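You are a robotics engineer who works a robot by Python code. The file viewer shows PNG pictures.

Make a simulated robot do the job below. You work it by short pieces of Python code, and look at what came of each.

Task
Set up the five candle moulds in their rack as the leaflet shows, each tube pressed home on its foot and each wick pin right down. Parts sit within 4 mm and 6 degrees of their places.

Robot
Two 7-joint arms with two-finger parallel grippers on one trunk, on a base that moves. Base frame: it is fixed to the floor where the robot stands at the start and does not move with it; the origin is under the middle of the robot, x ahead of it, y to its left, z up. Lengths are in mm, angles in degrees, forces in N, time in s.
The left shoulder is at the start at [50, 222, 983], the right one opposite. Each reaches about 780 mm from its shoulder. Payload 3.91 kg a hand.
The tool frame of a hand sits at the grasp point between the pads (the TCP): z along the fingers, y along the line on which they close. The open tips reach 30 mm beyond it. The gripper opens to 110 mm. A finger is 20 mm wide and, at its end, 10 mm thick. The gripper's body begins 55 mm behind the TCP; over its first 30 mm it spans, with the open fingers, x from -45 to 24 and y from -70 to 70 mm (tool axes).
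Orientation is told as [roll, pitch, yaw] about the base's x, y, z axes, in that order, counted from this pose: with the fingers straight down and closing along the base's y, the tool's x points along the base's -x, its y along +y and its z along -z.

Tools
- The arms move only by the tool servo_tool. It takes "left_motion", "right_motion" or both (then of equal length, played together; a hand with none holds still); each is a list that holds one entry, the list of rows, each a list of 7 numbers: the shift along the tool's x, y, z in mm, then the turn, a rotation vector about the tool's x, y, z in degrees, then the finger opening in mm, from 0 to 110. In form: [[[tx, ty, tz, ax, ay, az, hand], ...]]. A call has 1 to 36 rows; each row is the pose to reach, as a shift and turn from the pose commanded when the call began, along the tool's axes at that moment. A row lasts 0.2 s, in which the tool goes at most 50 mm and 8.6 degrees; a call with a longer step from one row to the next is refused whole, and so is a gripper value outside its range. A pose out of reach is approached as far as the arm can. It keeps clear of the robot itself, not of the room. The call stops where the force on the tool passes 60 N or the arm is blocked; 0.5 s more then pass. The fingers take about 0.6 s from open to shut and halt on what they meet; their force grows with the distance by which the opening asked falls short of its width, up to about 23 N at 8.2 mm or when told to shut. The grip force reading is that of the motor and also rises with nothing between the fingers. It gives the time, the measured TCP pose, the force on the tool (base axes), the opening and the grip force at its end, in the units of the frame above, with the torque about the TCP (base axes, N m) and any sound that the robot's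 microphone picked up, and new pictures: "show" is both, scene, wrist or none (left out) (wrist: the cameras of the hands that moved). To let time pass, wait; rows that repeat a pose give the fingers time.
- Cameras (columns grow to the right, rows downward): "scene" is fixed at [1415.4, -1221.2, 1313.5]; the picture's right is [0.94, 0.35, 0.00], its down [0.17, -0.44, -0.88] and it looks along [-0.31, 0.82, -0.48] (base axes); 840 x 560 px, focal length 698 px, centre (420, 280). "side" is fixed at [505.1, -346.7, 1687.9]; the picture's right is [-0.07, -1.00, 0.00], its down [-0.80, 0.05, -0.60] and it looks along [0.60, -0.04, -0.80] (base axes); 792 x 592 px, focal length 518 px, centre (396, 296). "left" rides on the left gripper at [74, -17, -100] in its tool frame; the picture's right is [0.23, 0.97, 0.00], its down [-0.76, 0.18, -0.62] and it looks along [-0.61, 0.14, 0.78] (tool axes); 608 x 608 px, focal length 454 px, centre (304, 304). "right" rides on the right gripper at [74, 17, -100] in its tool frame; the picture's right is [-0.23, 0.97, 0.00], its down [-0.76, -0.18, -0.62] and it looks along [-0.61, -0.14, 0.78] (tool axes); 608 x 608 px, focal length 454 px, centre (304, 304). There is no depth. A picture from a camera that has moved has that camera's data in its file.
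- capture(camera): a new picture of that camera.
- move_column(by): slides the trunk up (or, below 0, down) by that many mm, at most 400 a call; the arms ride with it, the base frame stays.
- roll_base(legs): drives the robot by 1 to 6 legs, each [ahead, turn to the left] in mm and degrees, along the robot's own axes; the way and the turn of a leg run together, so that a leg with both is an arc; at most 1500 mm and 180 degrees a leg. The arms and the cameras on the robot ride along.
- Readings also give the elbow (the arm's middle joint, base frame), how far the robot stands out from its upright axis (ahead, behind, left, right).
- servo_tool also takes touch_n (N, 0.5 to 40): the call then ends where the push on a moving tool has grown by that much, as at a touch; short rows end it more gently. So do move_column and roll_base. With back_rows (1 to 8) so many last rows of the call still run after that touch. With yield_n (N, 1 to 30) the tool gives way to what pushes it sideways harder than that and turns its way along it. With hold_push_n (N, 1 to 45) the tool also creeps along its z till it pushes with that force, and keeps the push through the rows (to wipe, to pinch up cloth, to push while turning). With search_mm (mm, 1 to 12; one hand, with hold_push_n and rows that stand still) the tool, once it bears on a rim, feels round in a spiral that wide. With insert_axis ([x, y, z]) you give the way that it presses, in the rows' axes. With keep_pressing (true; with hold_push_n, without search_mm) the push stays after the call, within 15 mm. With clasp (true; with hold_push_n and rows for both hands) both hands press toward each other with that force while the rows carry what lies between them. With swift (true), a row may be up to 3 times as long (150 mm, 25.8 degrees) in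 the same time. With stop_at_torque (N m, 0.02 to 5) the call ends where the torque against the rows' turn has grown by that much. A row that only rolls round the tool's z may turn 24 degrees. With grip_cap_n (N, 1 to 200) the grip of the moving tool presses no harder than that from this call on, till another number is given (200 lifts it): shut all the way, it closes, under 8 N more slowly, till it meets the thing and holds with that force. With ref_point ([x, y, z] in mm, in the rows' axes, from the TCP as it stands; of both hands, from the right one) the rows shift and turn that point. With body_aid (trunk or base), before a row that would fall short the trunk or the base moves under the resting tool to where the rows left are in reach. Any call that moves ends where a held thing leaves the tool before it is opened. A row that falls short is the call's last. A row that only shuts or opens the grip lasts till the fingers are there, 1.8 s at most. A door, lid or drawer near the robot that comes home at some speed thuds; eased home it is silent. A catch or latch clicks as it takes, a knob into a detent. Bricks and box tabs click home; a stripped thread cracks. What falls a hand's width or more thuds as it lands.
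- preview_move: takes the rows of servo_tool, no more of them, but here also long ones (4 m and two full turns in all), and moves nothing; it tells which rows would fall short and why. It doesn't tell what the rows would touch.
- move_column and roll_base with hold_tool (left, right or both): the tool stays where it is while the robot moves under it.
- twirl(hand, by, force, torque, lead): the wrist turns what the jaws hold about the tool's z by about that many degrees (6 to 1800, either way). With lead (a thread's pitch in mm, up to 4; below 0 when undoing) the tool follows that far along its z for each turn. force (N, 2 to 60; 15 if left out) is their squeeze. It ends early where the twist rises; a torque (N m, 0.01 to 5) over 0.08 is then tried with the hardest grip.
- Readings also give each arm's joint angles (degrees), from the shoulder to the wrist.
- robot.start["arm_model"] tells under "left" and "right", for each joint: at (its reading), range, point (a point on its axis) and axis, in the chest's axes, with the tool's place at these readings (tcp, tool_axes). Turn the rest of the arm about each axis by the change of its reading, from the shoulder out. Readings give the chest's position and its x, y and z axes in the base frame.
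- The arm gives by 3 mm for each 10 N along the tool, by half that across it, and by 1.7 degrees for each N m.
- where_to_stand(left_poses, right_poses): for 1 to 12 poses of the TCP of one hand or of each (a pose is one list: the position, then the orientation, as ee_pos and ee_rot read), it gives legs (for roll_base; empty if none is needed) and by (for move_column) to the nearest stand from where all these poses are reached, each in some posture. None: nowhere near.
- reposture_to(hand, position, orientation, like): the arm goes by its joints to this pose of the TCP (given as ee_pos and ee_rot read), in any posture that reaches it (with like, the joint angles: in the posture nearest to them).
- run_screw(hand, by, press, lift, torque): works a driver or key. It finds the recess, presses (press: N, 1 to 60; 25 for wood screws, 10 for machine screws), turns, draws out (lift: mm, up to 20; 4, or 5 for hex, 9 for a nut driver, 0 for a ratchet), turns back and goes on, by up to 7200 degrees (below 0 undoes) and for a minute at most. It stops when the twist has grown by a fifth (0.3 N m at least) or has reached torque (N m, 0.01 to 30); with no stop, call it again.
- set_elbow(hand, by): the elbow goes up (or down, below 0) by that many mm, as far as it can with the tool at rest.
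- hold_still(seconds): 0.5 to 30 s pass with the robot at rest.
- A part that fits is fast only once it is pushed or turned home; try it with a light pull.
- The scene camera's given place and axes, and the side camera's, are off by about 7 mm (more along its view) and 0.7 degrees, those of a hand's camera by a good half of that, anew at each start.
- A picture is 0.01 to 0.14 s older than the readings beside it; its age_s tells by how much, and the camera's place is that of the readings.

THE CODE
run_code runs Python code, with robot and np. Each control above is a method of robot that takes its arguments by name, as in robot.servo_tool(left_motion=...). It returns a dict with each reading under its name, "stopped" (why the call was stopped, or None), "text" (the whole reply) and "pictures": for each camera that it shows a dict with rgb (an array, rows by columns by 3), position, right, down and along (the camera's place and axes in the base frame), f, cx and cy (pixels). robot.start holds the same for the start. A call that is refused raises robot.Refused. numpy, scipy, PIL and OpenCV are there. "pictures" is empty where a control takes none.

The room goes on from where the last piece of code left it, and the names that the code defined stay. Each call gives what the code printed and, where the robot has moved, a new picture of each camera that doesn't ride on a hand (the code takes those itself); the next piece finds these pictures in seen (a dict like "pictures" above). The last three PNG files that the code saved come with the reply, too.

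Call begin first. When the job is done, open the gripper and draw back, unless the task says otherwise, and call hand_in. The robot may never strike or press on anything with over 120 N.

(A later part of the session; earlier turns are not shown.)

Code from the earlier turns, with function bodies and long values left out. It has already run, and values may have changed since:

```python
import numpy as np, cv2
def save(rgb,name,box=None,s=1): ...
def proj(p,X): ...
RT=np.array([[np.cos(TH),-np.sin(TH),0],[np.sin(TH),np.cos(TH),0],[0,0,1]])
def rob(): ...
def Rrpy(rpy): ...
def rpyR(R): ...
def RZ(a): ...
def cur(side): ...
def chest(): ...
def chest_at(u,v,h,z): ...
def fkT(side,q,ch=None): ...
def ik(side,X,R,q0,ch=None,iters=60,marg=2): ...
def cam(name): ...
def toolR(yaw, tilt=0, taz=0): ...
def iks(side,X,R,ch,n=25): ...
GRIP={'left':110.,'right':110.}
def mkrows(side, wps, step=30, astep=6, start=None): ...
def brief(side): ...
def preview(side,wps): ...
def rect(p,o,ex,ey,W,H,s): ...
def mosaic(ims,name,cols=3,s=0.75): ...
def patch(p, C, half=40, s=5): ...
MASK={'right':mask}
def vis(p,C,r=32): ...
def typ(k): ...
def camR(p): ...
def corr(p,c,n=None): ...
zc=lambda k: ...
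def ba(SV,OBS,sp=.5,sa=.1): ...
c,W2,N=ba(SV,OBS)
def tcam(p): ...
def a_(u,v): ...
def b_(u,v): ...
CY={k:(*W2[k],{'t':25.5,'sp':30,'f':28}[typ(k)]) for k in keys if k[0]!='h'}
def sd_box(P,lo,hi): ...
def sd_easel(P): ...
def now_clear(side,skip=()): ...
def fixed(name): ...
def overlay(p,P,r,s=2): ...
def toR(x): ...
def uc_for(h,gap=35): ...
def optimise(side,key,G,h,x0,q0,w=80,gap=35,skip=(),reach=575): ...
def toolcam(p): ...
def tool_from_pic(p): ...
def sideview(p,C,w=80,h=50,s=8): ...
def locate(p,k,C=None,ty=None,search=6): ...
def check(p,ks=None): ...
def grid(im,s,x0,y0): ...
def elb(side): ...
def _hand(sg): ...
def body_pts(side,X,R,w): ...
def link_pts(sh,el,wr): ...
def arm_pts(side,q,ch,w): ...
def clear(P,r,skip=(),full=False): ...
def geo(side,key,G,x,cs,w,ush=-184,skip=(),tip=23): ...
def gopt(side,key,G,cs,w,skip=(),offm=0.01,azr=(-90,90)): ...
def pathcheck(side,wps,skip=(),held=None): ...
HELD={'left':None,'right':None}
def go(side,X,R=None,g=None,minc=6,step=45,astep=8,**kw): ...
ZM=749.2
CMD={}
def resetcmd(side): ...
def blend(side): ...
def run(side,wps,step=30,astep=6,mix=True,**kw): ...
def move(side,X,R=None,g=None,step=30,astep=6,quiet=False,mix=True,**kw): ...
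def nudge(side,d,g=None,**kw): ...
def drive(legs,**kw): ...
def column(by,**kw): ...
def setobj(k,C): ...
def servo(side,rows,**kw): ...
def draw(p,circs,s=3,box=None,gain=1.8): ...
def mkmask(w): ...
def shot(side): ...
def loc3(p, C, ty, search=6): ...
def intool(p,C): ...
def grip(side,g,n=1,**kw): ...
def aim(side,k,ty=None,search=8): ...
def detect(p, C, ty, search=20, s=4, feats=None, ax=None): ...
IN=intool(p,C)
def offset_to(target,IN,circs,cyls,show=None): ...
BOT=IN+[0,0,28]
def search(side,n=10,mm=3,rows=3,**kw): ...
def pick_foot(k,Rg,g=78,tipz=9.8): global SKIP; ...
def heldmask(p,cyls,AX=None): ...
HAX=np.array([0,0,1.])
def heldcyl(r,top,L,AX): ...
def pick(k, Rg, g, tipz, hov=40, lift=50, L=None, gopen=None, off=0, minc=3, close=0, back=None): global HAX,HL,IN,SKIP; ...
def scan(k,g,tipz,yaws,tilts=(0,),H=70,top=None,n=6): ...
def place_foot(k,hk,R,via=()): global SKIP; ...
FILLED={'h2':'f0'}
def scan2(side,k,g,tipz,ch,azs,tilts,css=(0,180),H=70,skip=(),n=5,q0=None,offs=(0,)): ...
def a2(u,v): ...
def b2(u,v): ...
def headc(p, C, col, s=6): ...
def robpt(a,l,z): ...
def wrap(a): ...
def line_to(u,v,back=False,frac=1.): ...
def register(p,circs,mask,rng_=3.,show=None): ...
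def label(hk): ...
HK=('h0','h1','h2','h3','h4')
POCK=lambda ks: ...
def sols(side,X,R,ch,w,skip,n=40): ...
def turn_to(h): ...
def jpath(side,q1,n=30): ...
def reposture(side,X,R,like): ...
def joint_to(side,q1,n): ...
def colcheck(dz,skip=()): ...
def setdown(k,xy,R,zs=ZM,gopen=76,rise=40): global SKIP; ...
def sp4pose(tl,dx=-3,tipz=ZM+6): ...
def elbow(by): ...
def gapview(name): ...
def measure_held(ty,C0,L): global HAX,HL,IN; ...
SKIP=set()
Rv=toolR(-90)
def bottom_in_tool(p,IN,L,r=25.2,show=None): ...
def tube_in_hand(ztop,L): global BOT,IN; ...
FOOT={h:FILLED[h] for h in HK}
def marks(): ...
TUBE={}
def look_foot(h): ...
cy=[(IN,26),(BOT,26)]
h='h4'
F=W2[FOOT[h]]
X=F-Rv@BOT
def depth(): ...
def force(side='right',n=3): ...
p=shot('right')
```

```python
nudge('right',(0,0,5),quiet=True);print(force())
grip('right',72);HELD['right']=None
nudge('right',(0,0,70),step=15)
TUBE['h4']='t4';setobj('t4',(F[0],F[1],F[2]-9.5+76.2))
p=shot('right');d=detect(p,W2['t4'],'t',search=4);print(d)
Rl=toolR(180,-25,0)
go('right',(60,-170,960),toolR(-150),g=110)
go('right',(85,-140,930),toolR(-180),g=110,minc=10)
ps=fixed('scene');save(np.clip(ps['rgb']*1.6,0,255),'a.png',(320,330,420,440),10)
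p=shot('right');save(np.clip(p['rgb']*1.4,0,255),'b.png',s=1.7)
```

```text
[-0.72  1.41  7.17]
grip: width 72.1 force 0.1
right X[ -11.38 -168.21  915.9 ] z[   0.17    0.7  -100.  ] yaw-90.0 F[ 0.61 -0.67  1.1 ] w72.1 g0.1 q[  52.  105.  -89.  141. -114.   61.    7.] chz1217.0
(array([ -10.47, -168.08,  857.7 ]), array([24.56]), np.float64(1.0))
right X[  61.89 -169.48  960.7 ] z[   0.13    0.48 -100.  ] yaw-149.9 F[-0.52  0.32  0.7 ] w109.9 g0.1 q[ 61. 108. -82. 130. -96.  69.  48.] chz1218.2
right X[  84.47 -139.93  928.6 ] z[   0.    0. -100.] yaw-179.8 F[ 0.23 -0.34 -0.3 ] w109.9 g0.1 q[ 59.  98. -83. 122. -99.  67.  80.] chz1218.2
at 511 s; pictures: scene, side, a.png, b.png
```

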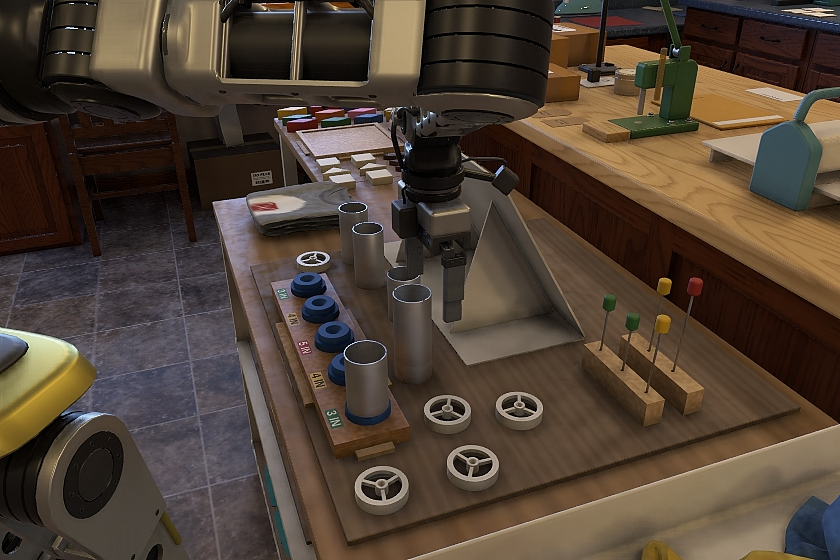

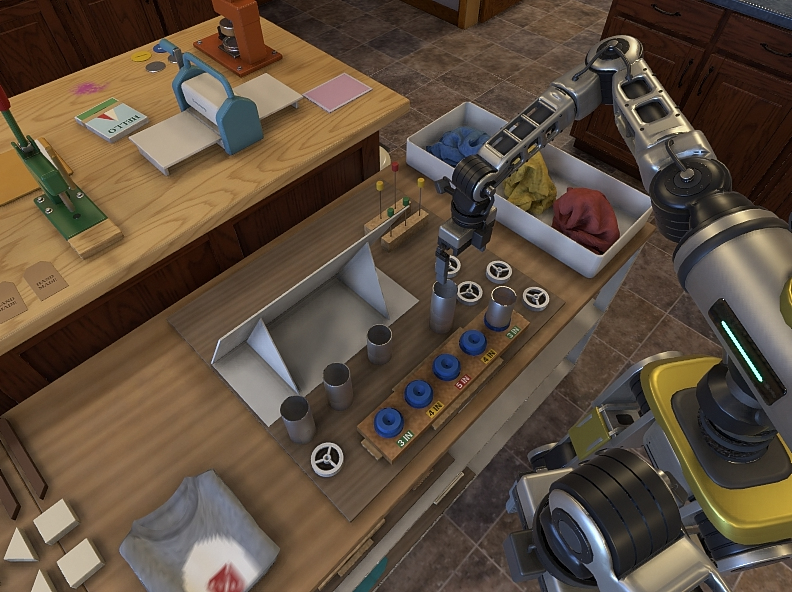

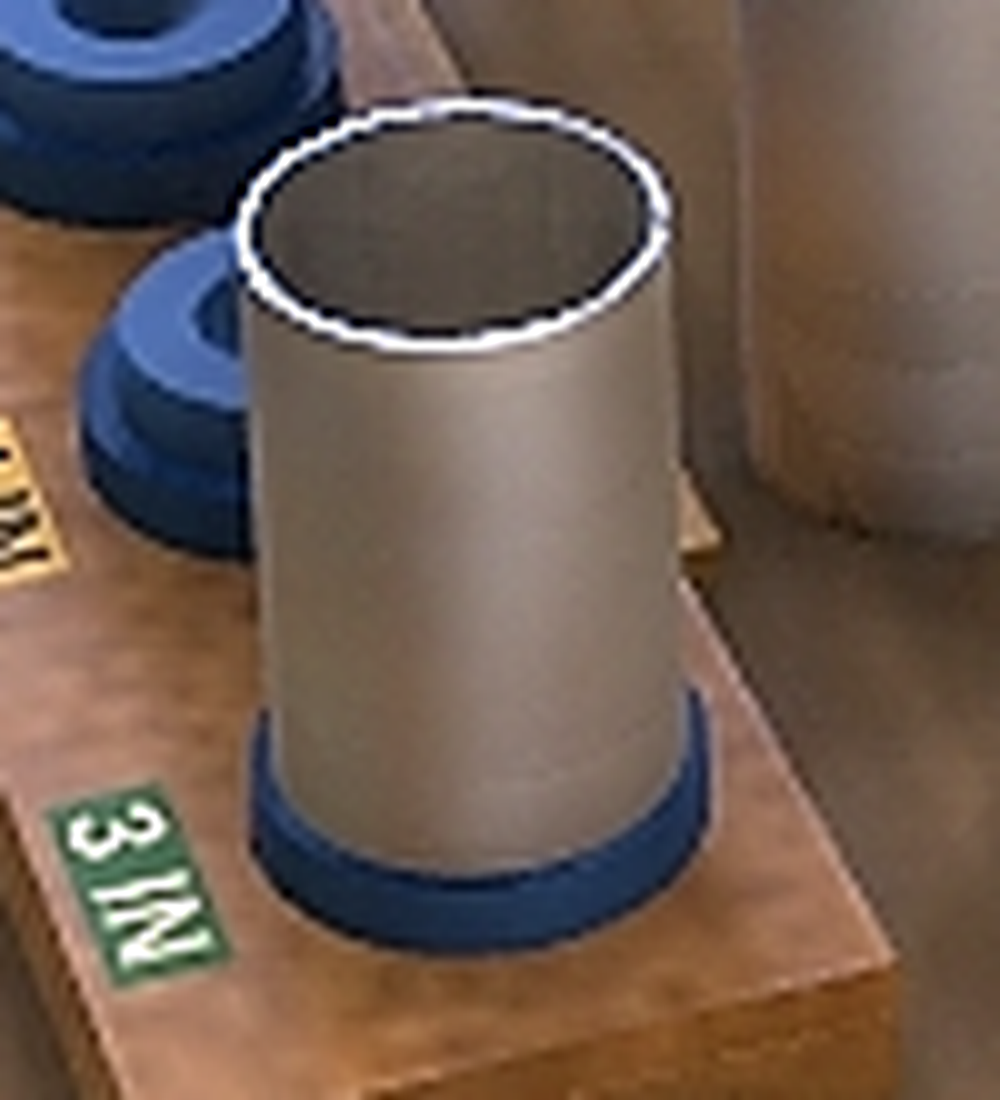

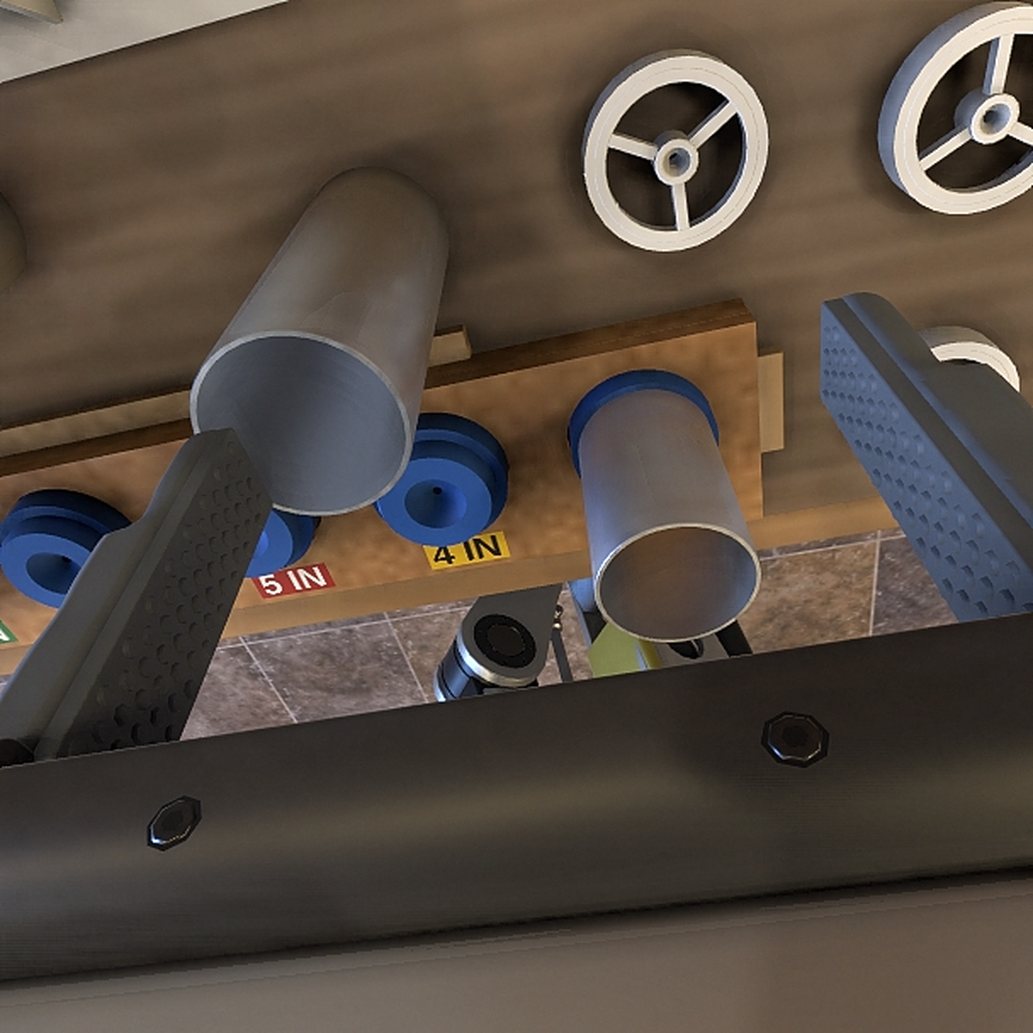

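```python
go('right',(100,-200,920),toolR(170),g=90)
Rl=toolR(165,-32,-15)
go('right',(85,-205,818),Rl,g=90,step=25,minc=8)
p=shot('right');PL=p;save(np.clip(p['rgb']*1.5,0,255),'a.png',s=1.7);print(p['position'])
def sv(p,C,w=70,h=40,s=14):
    d=np.array(C)-p['position'];d[2]=0;d/=np.linalg.norm(d);ex=np.array([d[1],-d[0],0])
    im=rect(p,np.r_[C[:2]-d[:2]*26,C[2]+h/2]-ex*w/2,ex,(0,0,-1),w,h,s);im=np.clip(im*2.2,0,255).astype(np.uint8)
    for z in range(int(C[2]-h/2)+1,int(C[2]+h/2),2):
        y=int((C[2]+h/2-z)*s);cv2.line(im,(w*s//2-8,y),(w*s//2+8,y),(255,255,0),1);cv2.putText(im,str(z),(w*s//2+12,y+4),0,.4,(255,255,0),1)
    return im
mosaic([sv(p,np.r_[W2['h4'][:2],784]),sv(p,np.r_[W2['h3'][:2],784])],'b.png',1,1)
```

```text
right X[  98.95 -201.08  919.2 ] z[   0.03    0.17 -100.  ] yaw169.9 F[-0.71 -0.04  0.7 ] w90.0 g0.1 q[ 57. 108. -87. 120. -96.  60.  78.] chz1213.1
right X[  84.75 -205.24  817.3 ] z[-51.19  13.7  -84.8 ] yaw165.4 F[-0.52  0.32  0.1 ] w90.0 g0.1 q[ 50.  88. -99.  85. -53.  61.  43.] chz1213.2
[ 194.67 -249.6   861.66]
at 513 s; pictures: scene, side, a.png, b.png
```

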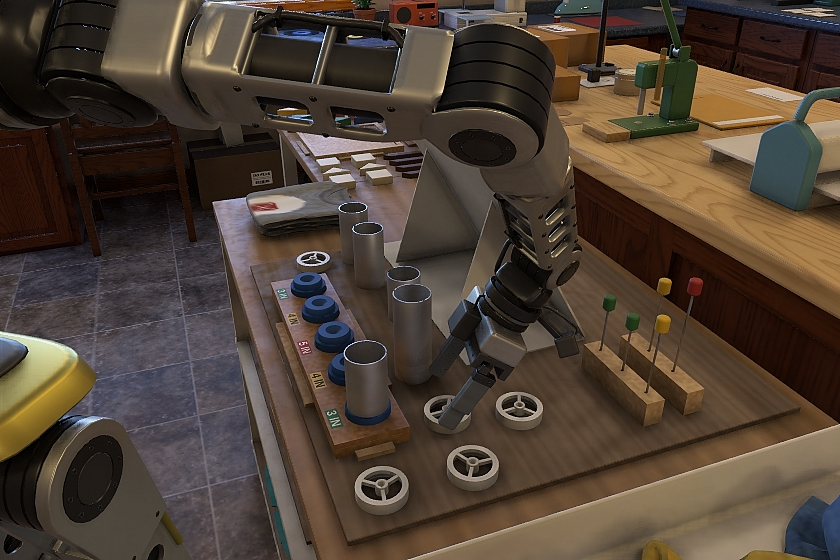

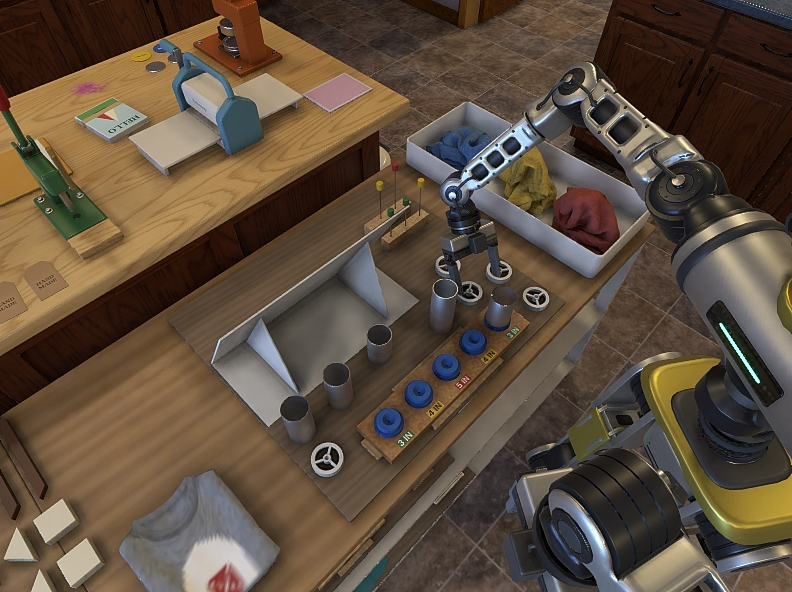

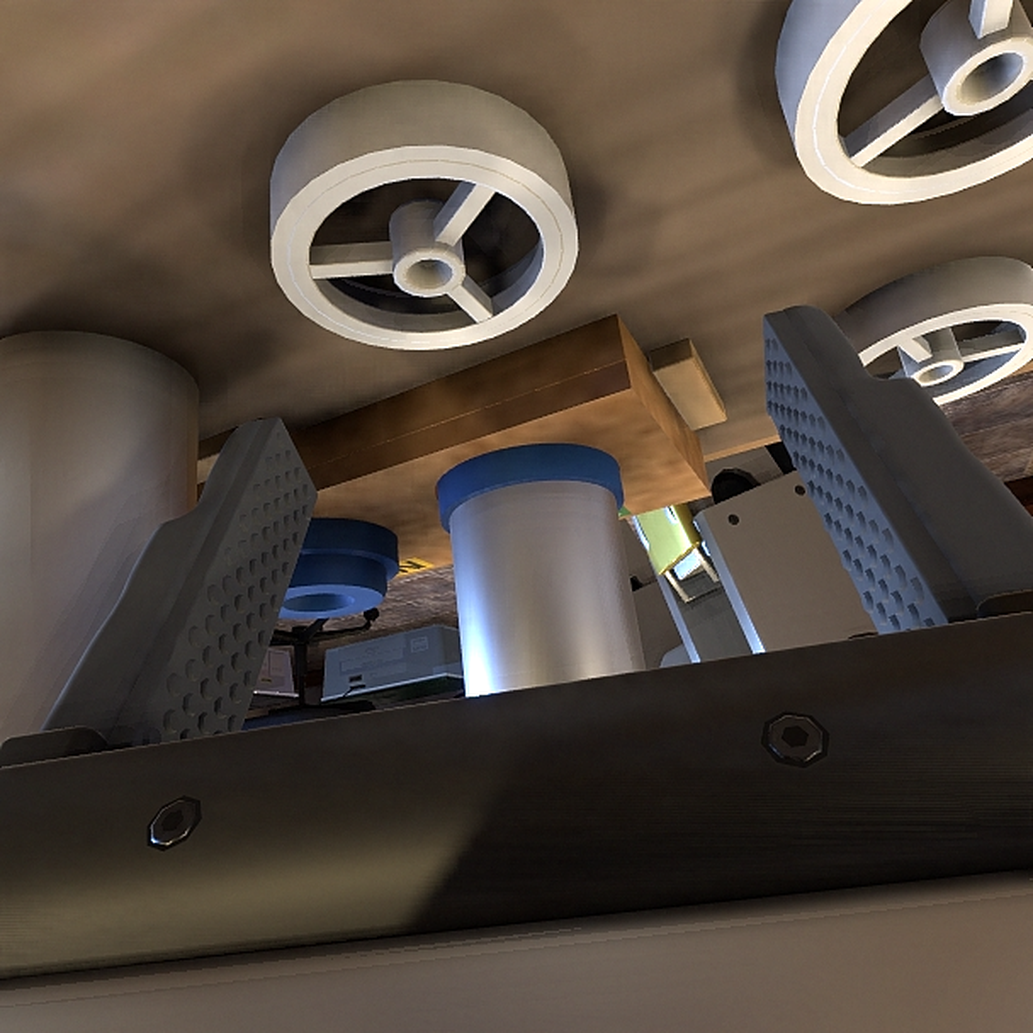

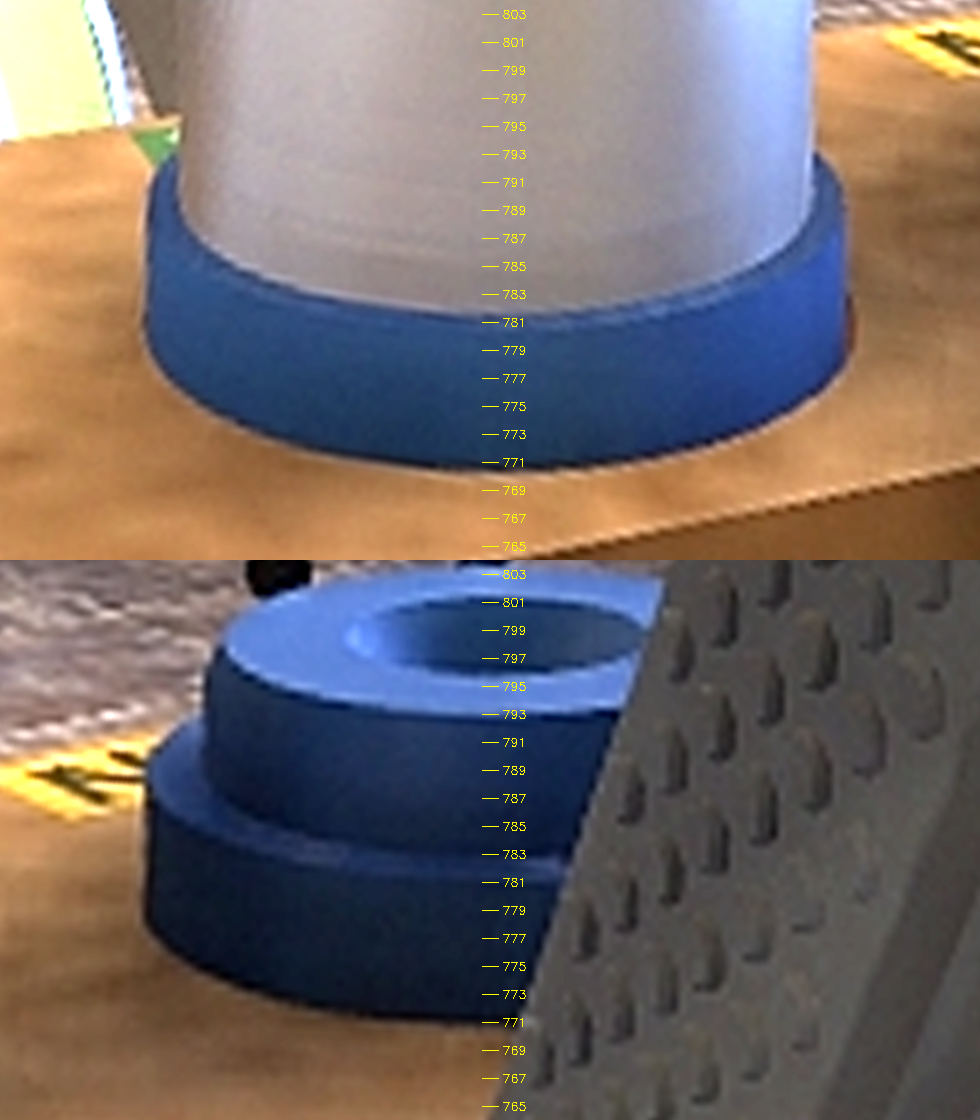

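```python
ZS=781.0;TL={'t0':101.6,'t1':101.6,'t2':76.2,'t3':127.,'t4':76.2}
setobj('t4',np.r_[W2['h4'][:2],ZS+76.2])
def pick_tube(k,R,lift=45):
    global SKIP,HAX,HL,cy
    top=ZM+TL[k]+.3;W2[k][2]=top;X=np.r_[W2[k][:2],top-5]
    go('right',X+[0,0,70],R,g=80);rel,p=aim('right',k);X[:2]=CMD['right'][0][:2]+rel[:2];SKIP={k}
    go('right',X+[0,0,45],R,g=72,mix=False);rel,p=aim('right',k);X[:2]=CMD['right'][0][:2]+rel[:2]
    go('right',X,R,step=8,mix=False);grip('right',0)
    p=shot('right');zg=(tool_from_pic(p)[0][2]+cur('right')[0][2])/2
    nudge('right',(0,0,6),step=3,quiet=True);nudge('right',(0,0,lift-6),step=12)
    HAX=cur('right')[1].T@np.array([0,0,-1.]);HL=TL[k];tube_in_hand(zg-top,HL)
    HELD['right']=heldcyl(25.5,IN,HL,HAX);del CY[k];SKIP=set();cy=[(IN,26),(BOT,26)]
def place_tube(k,h,R,via=()):
    global F,SKIP
    F=W2[FOOT[h]]
    for w in via:go('right',*w,minc=10)
    X=F-R@BOT
    go('right',X+[0,0,45],R,minc=10);go('right',X+[0,0,15],R,step=15)
    for z in(7,3):
        e=offset_to(F,BOT,marks(),cy,'b.png');nudge('right',(e[0],e[1],e[2]+z),step=4,quiet=True)
    e=offset_to(F,BOT,marks(),cy)
    if np.hypot(*e[:2])>.6:nudge('right',(e[0]*.7,e[1]*.7,-.5),quiet=True)
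    r=nudge('right',(0,0,e[2]-13),step=1.2,touch_n=6);d=depth();print('depth',round(d,1));snap='heard' in r
    if d<6:raise RuntimeError('on the rim')
    for i in range(6):
        r=nudge('right',(0,0,-1.5),quiet=True);snap|='heard' in r;f=force();print('   depth',round(depth(),1),'F',f)
        if f[2]>16:break
    print('snap heard',snap)
    p=shot('right');save(p['rgb'],'b.png',s=1.3)
    nudge('right',(0,0,4.5),quiet=True);grip('right',72);HELD['right']=None
    nudge('right',(0,0,65),step=15);TUBE[h]=k;setobj(k,np.r_[F[:2],ZS+TL[k]])
    p=shot('right');print('top',detect(p,W2[k],'t',search=4),W2[k])
go('right',(110,-200,940),toolR(-175),g=80)
go('right',(85,-110,960),toolR(-120))
pick_tube('t3',toolR(-100),lift=75)
place_tube('t3','h2',toolR(-90),via=[((30,-30,965),toolR(-90))])
```

```text
right X[ 108.29 -202.12  941.  ] z[   0.9    -0.27 -100.  ] yaw-175.1 F[-0.49 -0.1   0.5 ] w79.9 g0.0 q[ 62. 109. -87. 119. -94.  65.  61.] chz1216.6
right X[  85.46 -109.47  960.2 ] z[   0.43   -0.65 -100.  ] yaw-119.6 F[-0.27 -0.16 -0.6 ] w79.9 g0.1 q[ 62.  94. -77. 122. -97.  76.  22.] chz1216.6
right X[ 77.75 -87.07 940.9 ] z[  -0.43   -0.46 -100.  ] yaw-100.0 F[ 0.52  0.74 -0.2 ] w79.9 g0.1 q[  60.   89.  -78.  120. -100.   75.    7.] chz1216.6
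   t3 seen off map by [-0.77 -0.43] r [24.64] q 0.97
right X[ 76.18 -85.82 915.1 ] z[  -0.43   -0.46 -100.  ] yaw-100.0 F[-1.11  0.71  1.  ] w71.9 g0.0 q[  57.   87.  -79.  119. -102.   72.    8.] chz1216.6
   t3 seen off map by [-1.07 -0.92] r [24.82] q 0.99
right X[ 77.91 -86.28 872.6 ] z[  -0.26   -0.49 -100.  ] yaw-99.9 F[ 0.16 -0.27 -0.9 ] w71.9 g0.1 q[  53.   84.  -82.  114. -107.   66.    8.] chz1216.6
grip: width 50.8 force 22.7
right X[ 76.78 -87.42 946.1 ] z[   0.26    0.49 -100.  ] yaw-99.9 F[-0.12 -0.29 -0.5 ] w50.8 g22.6 q[ 58.  90. -75. 121. -99.  76.   7.] chz1216.6
bottom in tool [  0.87  -0.49 122.59] 60
right X[ 29.19 -29.2  965.2 ] z[   0.     -0.17 -100.  ] yaw-89.7 F[ 0.53 -0.46  0.3 ] w50.8 g23.3 q[  62.   77.  -73.  125. -101.   85.   11.] chz1222.3
right X[-10.99  -4.45 958.8 ] z[   0.     -0.17 -100.  ] yaw-89.7 F[ 0.2   0.23 -1.1 ] w50.8 g23.1 q[  61.   70.  -74.  127. -104.   87.   21.] chz1222.3
right X[ -8.87  -4.31 928.1 ] z[  -0.17   -0.18 -100.  ] yaw-89.7 F[-0.36  0.05 -0.8 ] w50.8 g22.9 q[  57.   69.  -76.  125. -109.   84.   20.] chz1222.3
  to target: camera [ -0.87   1.22 -14.54] n 44 readings [ -0.79   1.36 -14.28]
  to target: camera [ 0.26  0.93 -6.86] n 44 readings [ 0.86  1.35 -6.83]
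  to target: camera [ 1.2   0.39 -4.23] n 46 readings [ 2.57  0.28 -4.31]
  !! stopped in row 15 (right hand): the force on the tool changed by as much as was asked; the commanded pose now  {'heard': 'snap'}
right X[-10.58  -2.93 903.4 ] z[   0.17    0.   -100.  ] yaw-89.8 F[-0.17 -0.65  0.5 ] w50.8 g23.2 q[  55.   67.  -77.  123. -112.   81.   20.] chz1222.3
depth 10.4
   depth 10.4 F [ 0.02 -0.92  2.35]
   depth 10.5 F [-0.05 -1.29  7.3 ]
   depth 10.5 F [ 0.01 -2.09 12.51]
   depth 10.5 F [ 0.12 -2.32 14.76]
   depth 10.6 F [ 0.08 -1.66 16.48]
snap heard True
grip: width 72.1 force 0.1
right X[ -9.96  -4.95 966.4 ] z[  -0.      0.35 -100.  ] yaw-89.8 F[ 0.51 -0.18 -0.4 ] w72.1 g0.0 q[  60.   70.  -71.  128. -104.   88.   20.] chz1221.0
top (array([-10.58,  -2.61, 908.  ]), array([24.82]), np.float64(0.6111111111111112)) [-10.61  -3.51 908.  ]
at 540 s; pictures: scene, side, a.png, b.png
```

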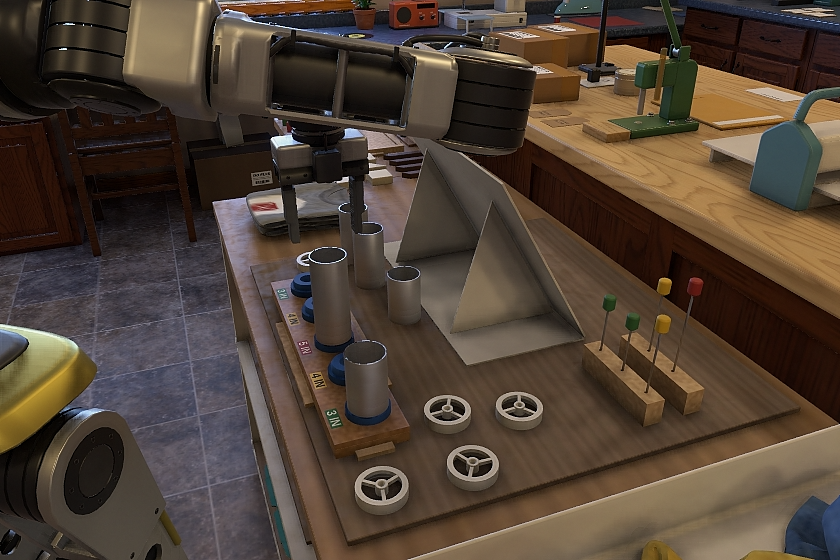

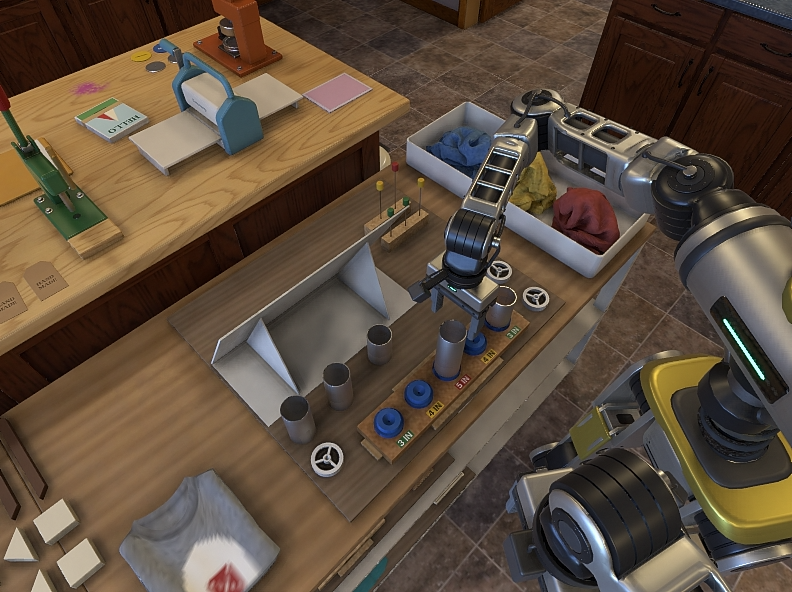

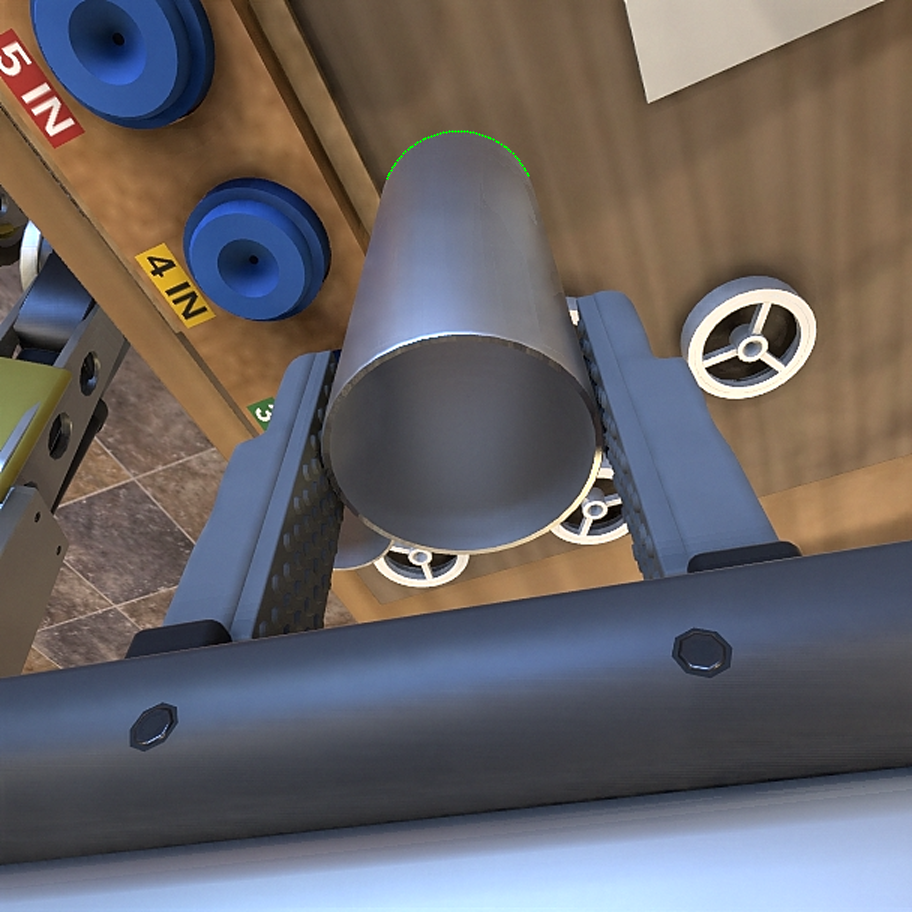

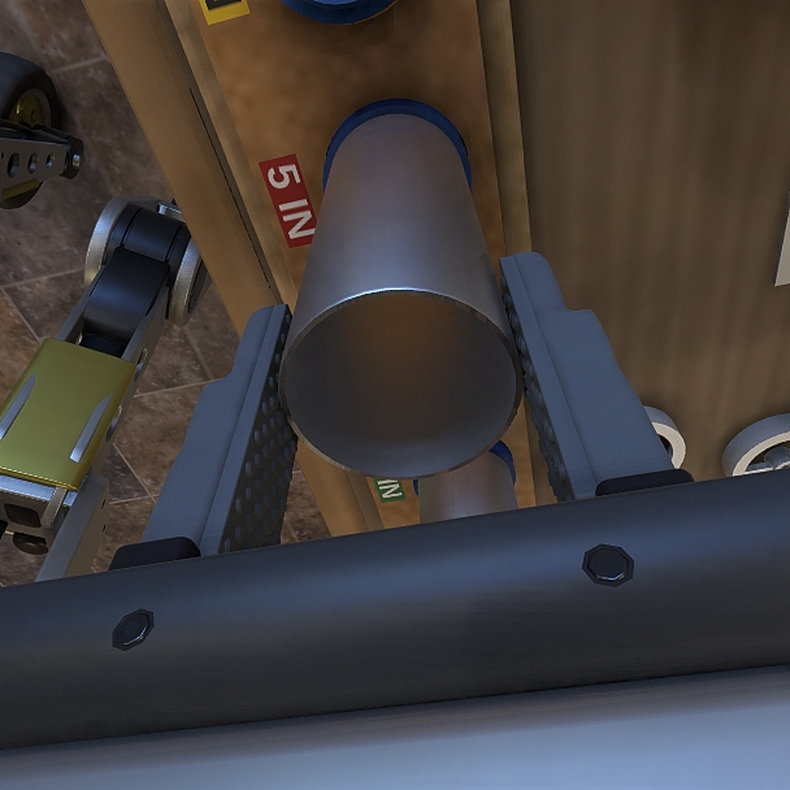

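```python
go('right',(70,60,960),toolR(-80),minc=15);print(elb('right'),now_clear('right'))
pick_tube('t2',toolR(-70),lift=70)
place_tube('t2','h0',toolR(-90),via=[((20,130,930),toolR(-90))])
```

```text
right X[ 70.98  62.07 960.  ] z[  -0.29   -0.4  -100.  ] yaw-80.3 F[ 0.83  0.34 -0.6 ] w72.1 g0.1 q[  64.   59.  -70.  102. -103.   90.   -4.] chz1221.0
[  77.78 -226.15 1153.6 ] clear 44 (t3) easel 57
right X[116.09  60.3  891.7 ] z[  -0.49   -0.18 -100.  ] yaw-70.2 F[ 0.01 -0.14  0.2 ] w80.2 g0.0 q[  59.   57.  -73.   89. -106.   80.  -25.] chz1221.0
   t2 seen off map by [-1.23 -0.02] r [24.51] q 1.0
right X[116.6   59.98 865.6 ] z[  -0.49   -0.18 -100.  ] yaw-70.2 F[ 0.12 -0.77  0.7 ] w71.9 g0.1 q[  57.   55.  -74.   86. -107.   77.  -26.] chz1221.0
   t2 seen off map by [-0.19 -1.38] r [24.62] q 1.0
right X[114.08  58.33 822.1 ] z[  -0.49   -0.18 -100.  ] yaw-70.2 F[ 0.31  0.66 -0.1 ] w71.9 g0.0 q[  53.   52.  -75.   81. -110.   72.  -27.] chz1221.0
grip: width 50.6 force 23.0
right X[114.89  56.82 891.1 ] z[   0.1     0.22 -100.  ] yaw-70.1 F[ 0.29 -0.12 -0.3 ] w50.6 g23.1 q[  60.   58.  -75.   90. -106.   80.  -24.] chz1220.7
bottom in tool [ 1.06 -0.29 71.96] 60
right X[ 18.14 127.18 928.1 ] z[   0.35    0.   -100.  ] yaw-89.8 F[ 0.23 -0.2  -0.5 ] w50.6 g23.1 q[  64.   44.  -74.   96. -109.   90.   13.] chz1220.7
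right X[-11.04 159.71 907.2 ] z[   0.35    0.18 -100.  ] yaw-89.8 F[-0.53  0.6  -0.5 ] w50.6 g23.2 q[  63.   37.  -75.   92. -112.   88.   16.] chz1220.7
right X[ -9.56 158.67 878.4 ] z[   0.18    0.35 -100.  ] yaw-90.3 F[ 0.03 -0.42 -0.5 ] w50.6 g22.8 q[  60.   36.  -76.   89. -114.   85.   16.] chz1220.7
  to target: camera [ -1.1    2.42 -14.16] n 76 readings [ -0.53   0.16 -15.14]
  to target: camera [-0.38 -0.73 -7.49] n 66 readings [-0.8  -2.04 -8.46]
  to target: camera [-1.18 -0.22 -6.01] n 51 readings [-0.4  -1.61 -5.14]
  !! stopped in row 16 (right hand): the force on the tool changed by as much as was asked; the commanded pose now  {'heard': 'snap'}
right X[-12.06 161.28 853.6 ] z[   0.18    0.52 -100.  ] yaw-90.3 F[0.44 0.95 1.  ] w50.6 g22.6 q[  58.   35.  -78.   86. -115.   82.   15.] chz1220.7
depth 9.6
   depth 9.5 F [1.04 1.48 2.39]
   depth 9.6 F [1.03 1.71 6.27]
   depth 9.7 F [ 0.91  0.74 10.5 ]
   depth 9.7 F [ 0.92  0.35 11.94]
   depth 9.8 F [ 0.89 -0.99 16.3 ]
snap heard True
grip: width 71.5 force 0.0
right X[-14.77 160.47 913.6 ] z[   0.18    0.35 -100.  ] yaw-90.2 F[-0.02 -0.78 -0.1 ] w71.5 g0.0 q[  63.   37.  -75.   92. -111.   89.   17.] chz1220.8
top (array([-12.17, 160.36, 857.2 ]), array([24.66]), np.float64(0.9166666666666666)) [-10.76 160.3  857.2 ]
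at 566 s; pictures: scene, side, a.png, b.png
```

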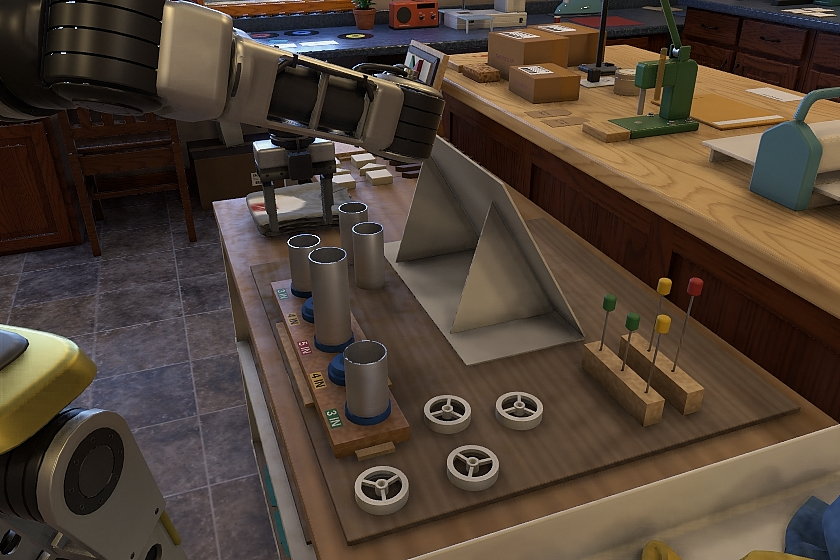

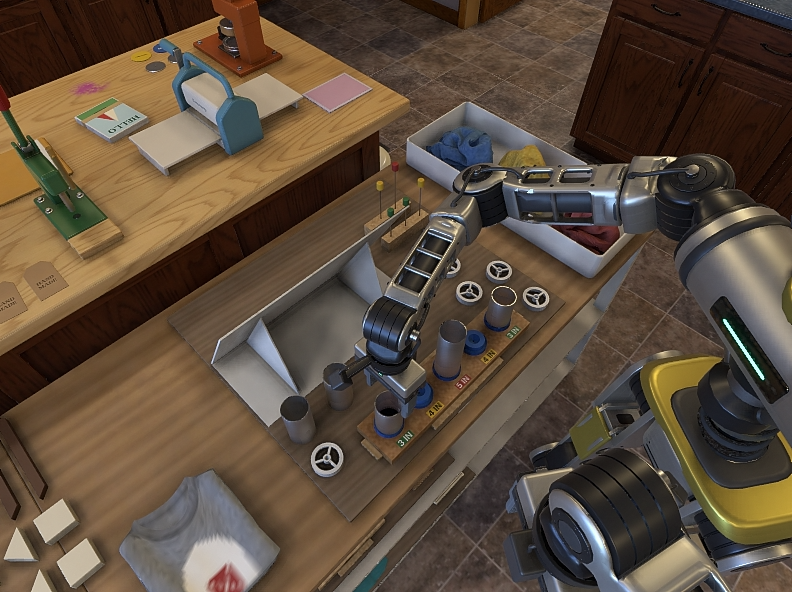

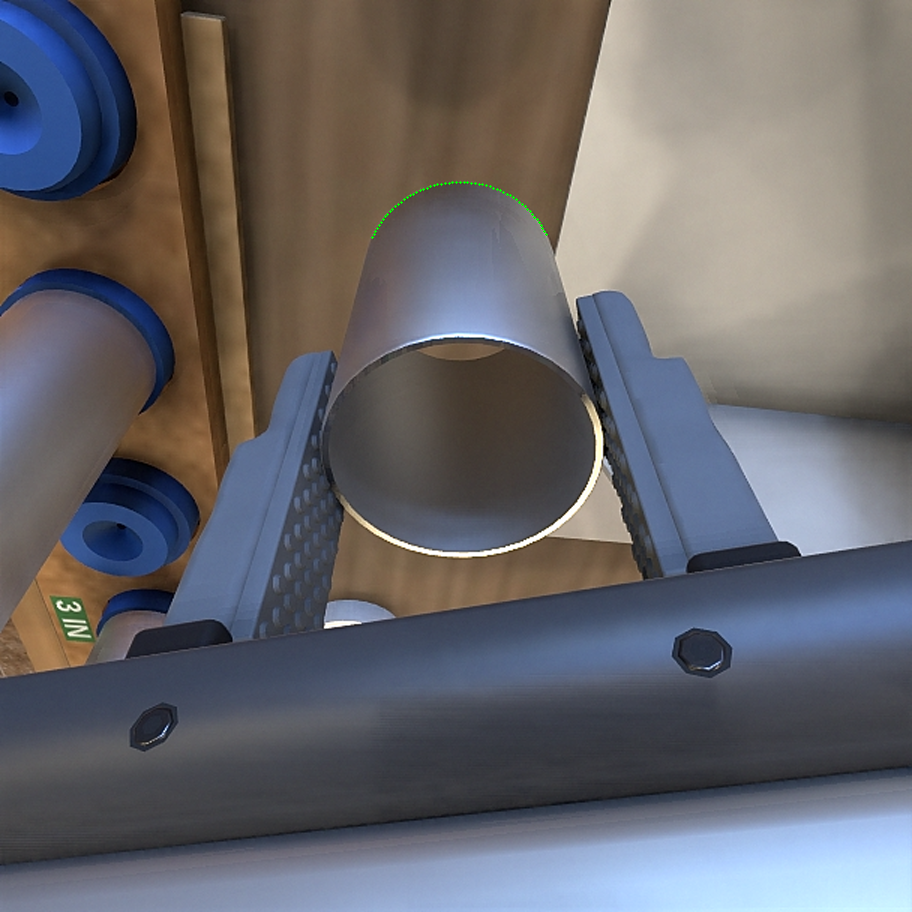

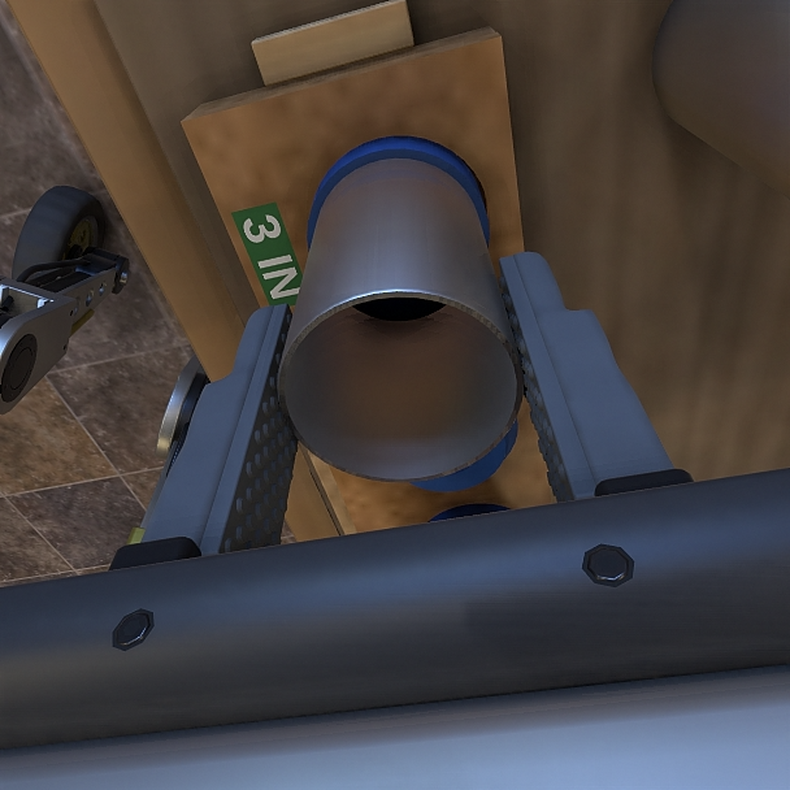

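```python
_heldmask=heldmask
def heldmask(p,cyls,AX=None,keep=()):
    m=_heldmask(p,cyls,AX);a=np.linspace(0,2*np.pi,36,endpoint=False);n=np.c_[np.cos(a),np.sin(a),0*a]
    for k,(u,v,z,r) in CY.items():
        if k[0]=='t' and k not in keep and k not in KEEP:
            P_=np.vstack([np.array([u,v,zz])+(r+1)*n for zz in(z+8,z-TL[k])])
            if ((P_-p['position'])@p['along']>20).all():cv2.fillConvexPoly(m,cv2.convexHull(np.round(proj(p,P_)).astype(np.int32)),1)
    return m
KEEP=set()
go('right',(60,180,950),toolR(-80),minc=15);print(elb('right'),now_clear('right'))
pick_tube('t1',toolR(-80),lift=60)
place_tube('t1','h3',toolR(-90),via=[((85,60,950),toolR(-85)),((80,-85,945),toolR(-90))])
```

```text
right X[ 57.48 181.03 948.7 ] z[  -0.39   -0.78 -100.  ] yaw-79.5 F[0.77 0.12 0.3 ] w71.5 g0.0 q[  70.   36.  -73.   77. -106.   91.   -7.] chz1220.8
[  57.36 -105.36 1140.1 ] clear 60 (t2) easel 71
right X[ 98.54 184.81 915.4 ] z[  -0.14   -0.2  -100.  ] yaw-80.0 F[ 0.49 -0.96  0.1 ] w79.7 g0.0 q[  68.   34.  -74.   65. -108.   86.  -16.] chz1220.9
   t1 seen off map by [-0.56 -0.04] r [24.5] q 1.0
right X[ 97.08 184.51 890.4 ] z[  -0.14   -0.2  -100.  ] yaw-80.0 F[-0.26 -0.3  -0.6 ] w71.8 g0.1 q[  66.   32.  -75.   63. -108.   83.  -17.] chz1220.8
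   t1 seen off map by [ 0.09 -0.42] r [24.54] q 1.0
right X[ 99.59 186.16 844.6 ] z[  -0.14   -0.2  -100.  ] yaw-80.0 F[-0.11 -0.57 -0.3 ] w71.8 g0.0 q[  63.   29.  -76.   56. -110.   78.  -20.] chz1220.8
grip: width 50.7 force 23.3
right X[ 98.35 184.59 905.5 ] z[   0.    0. -100.] yaw-80.0 F[ 0.03 -0.42 -0.9 ] w50.7 g23.1 q[  68.   33.  -74.   65. -108.   85.  -16.] chz1220.8
bottom in tool [ 0.72 -0.18 96.74] 59
right X[ 86.29  57.5  948.5 ] z[   0.32    0.38 -100.  ] yaw-85.0 F[0.12 0.29 0.  ] w50.7 g22.7 q[  63.   60.  -71.  100. -104.   88.   -3.] chz1220.8
right X[ 78.42 -85.4  944.6 ] z[   0.     -0.35 -100.  ] yaw-89.9 F[-0.13 -0.15  0.3 ] w50.7 g22.6 q[  54.   88.  -71.  120. -100.   76.   -3.] chz1220.8
right X[ -9.19 -84.82 930.9 ] z[  -0.35   -0.   -100.  ] yaw-90.0 F[-0.31 -0.66 -1.2 ] w50.7 g22.8 q[  49.   87.  -74.  136. -109.   75.   15.] chz1220.9
right X[ -9.13 -86.87 903.1 ] z[  -0.35   -0.   -100.  ] yaw-90.0 F[ 0.64 -0.03 -0.1 ] w50.7 g23.4 q[  46.   85.  -76.  133. -114.   71.   16.] chz1220.8
  to target: camera [ -1.21   1.49 -14.57] n 46 readings [ -0.83   1.22 -14.99]
  to target: camera [-0.42 -0.89 -7.3 ] n 37 readings [ 0.29 -1.02 -7.1 ]
  to target: camera [ 0.56  0.69 -2.86] n 29 readings [ 1.77  0.1  -2.43]
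  !! stopped in row 14 (right hand): the force on the tool changed by as much as was asked; the commanded pose now  {'heard': 'snap'}
right X[-11.23 -86.08 878.7 ] z[  -0.35   -0.   -100.  ] yaw-90.0 F[-0.78  0.02  0.7 ] w50.7 g22.8 q[  43.   82.  -78.  131. -118.   69.   17.] chz1220.8
depth 9.2
   depth 8.9 F [-1.32  0.64  4.78]
   depth 9.1 F [-0.26 -1.19  8.01]
   depth 9.2 F [-0.02 -2.01 10.48]
   depth 9.3 F [-0.34 -2.15 16.19]
snap heard True
grip: width 71.8 force 0.1
right X[-10.34 -85.67 941.1 ] z[  -0.17   -0.   -100.  ] yaw-89.9 F[-0.07 -0.08  0.5 ] w71.8 g0.3 q[  49.   88.  -71.  137. -107.   76.   15.] chz1221.0
top (array([-11.69, -87.08, 882.6 ]), array([24.85]), np.float64(0.8333333333333334)) [-10.63 -85.42 882.6 ]
at 590 s; pictures: scene, side, a.png, b.png
```

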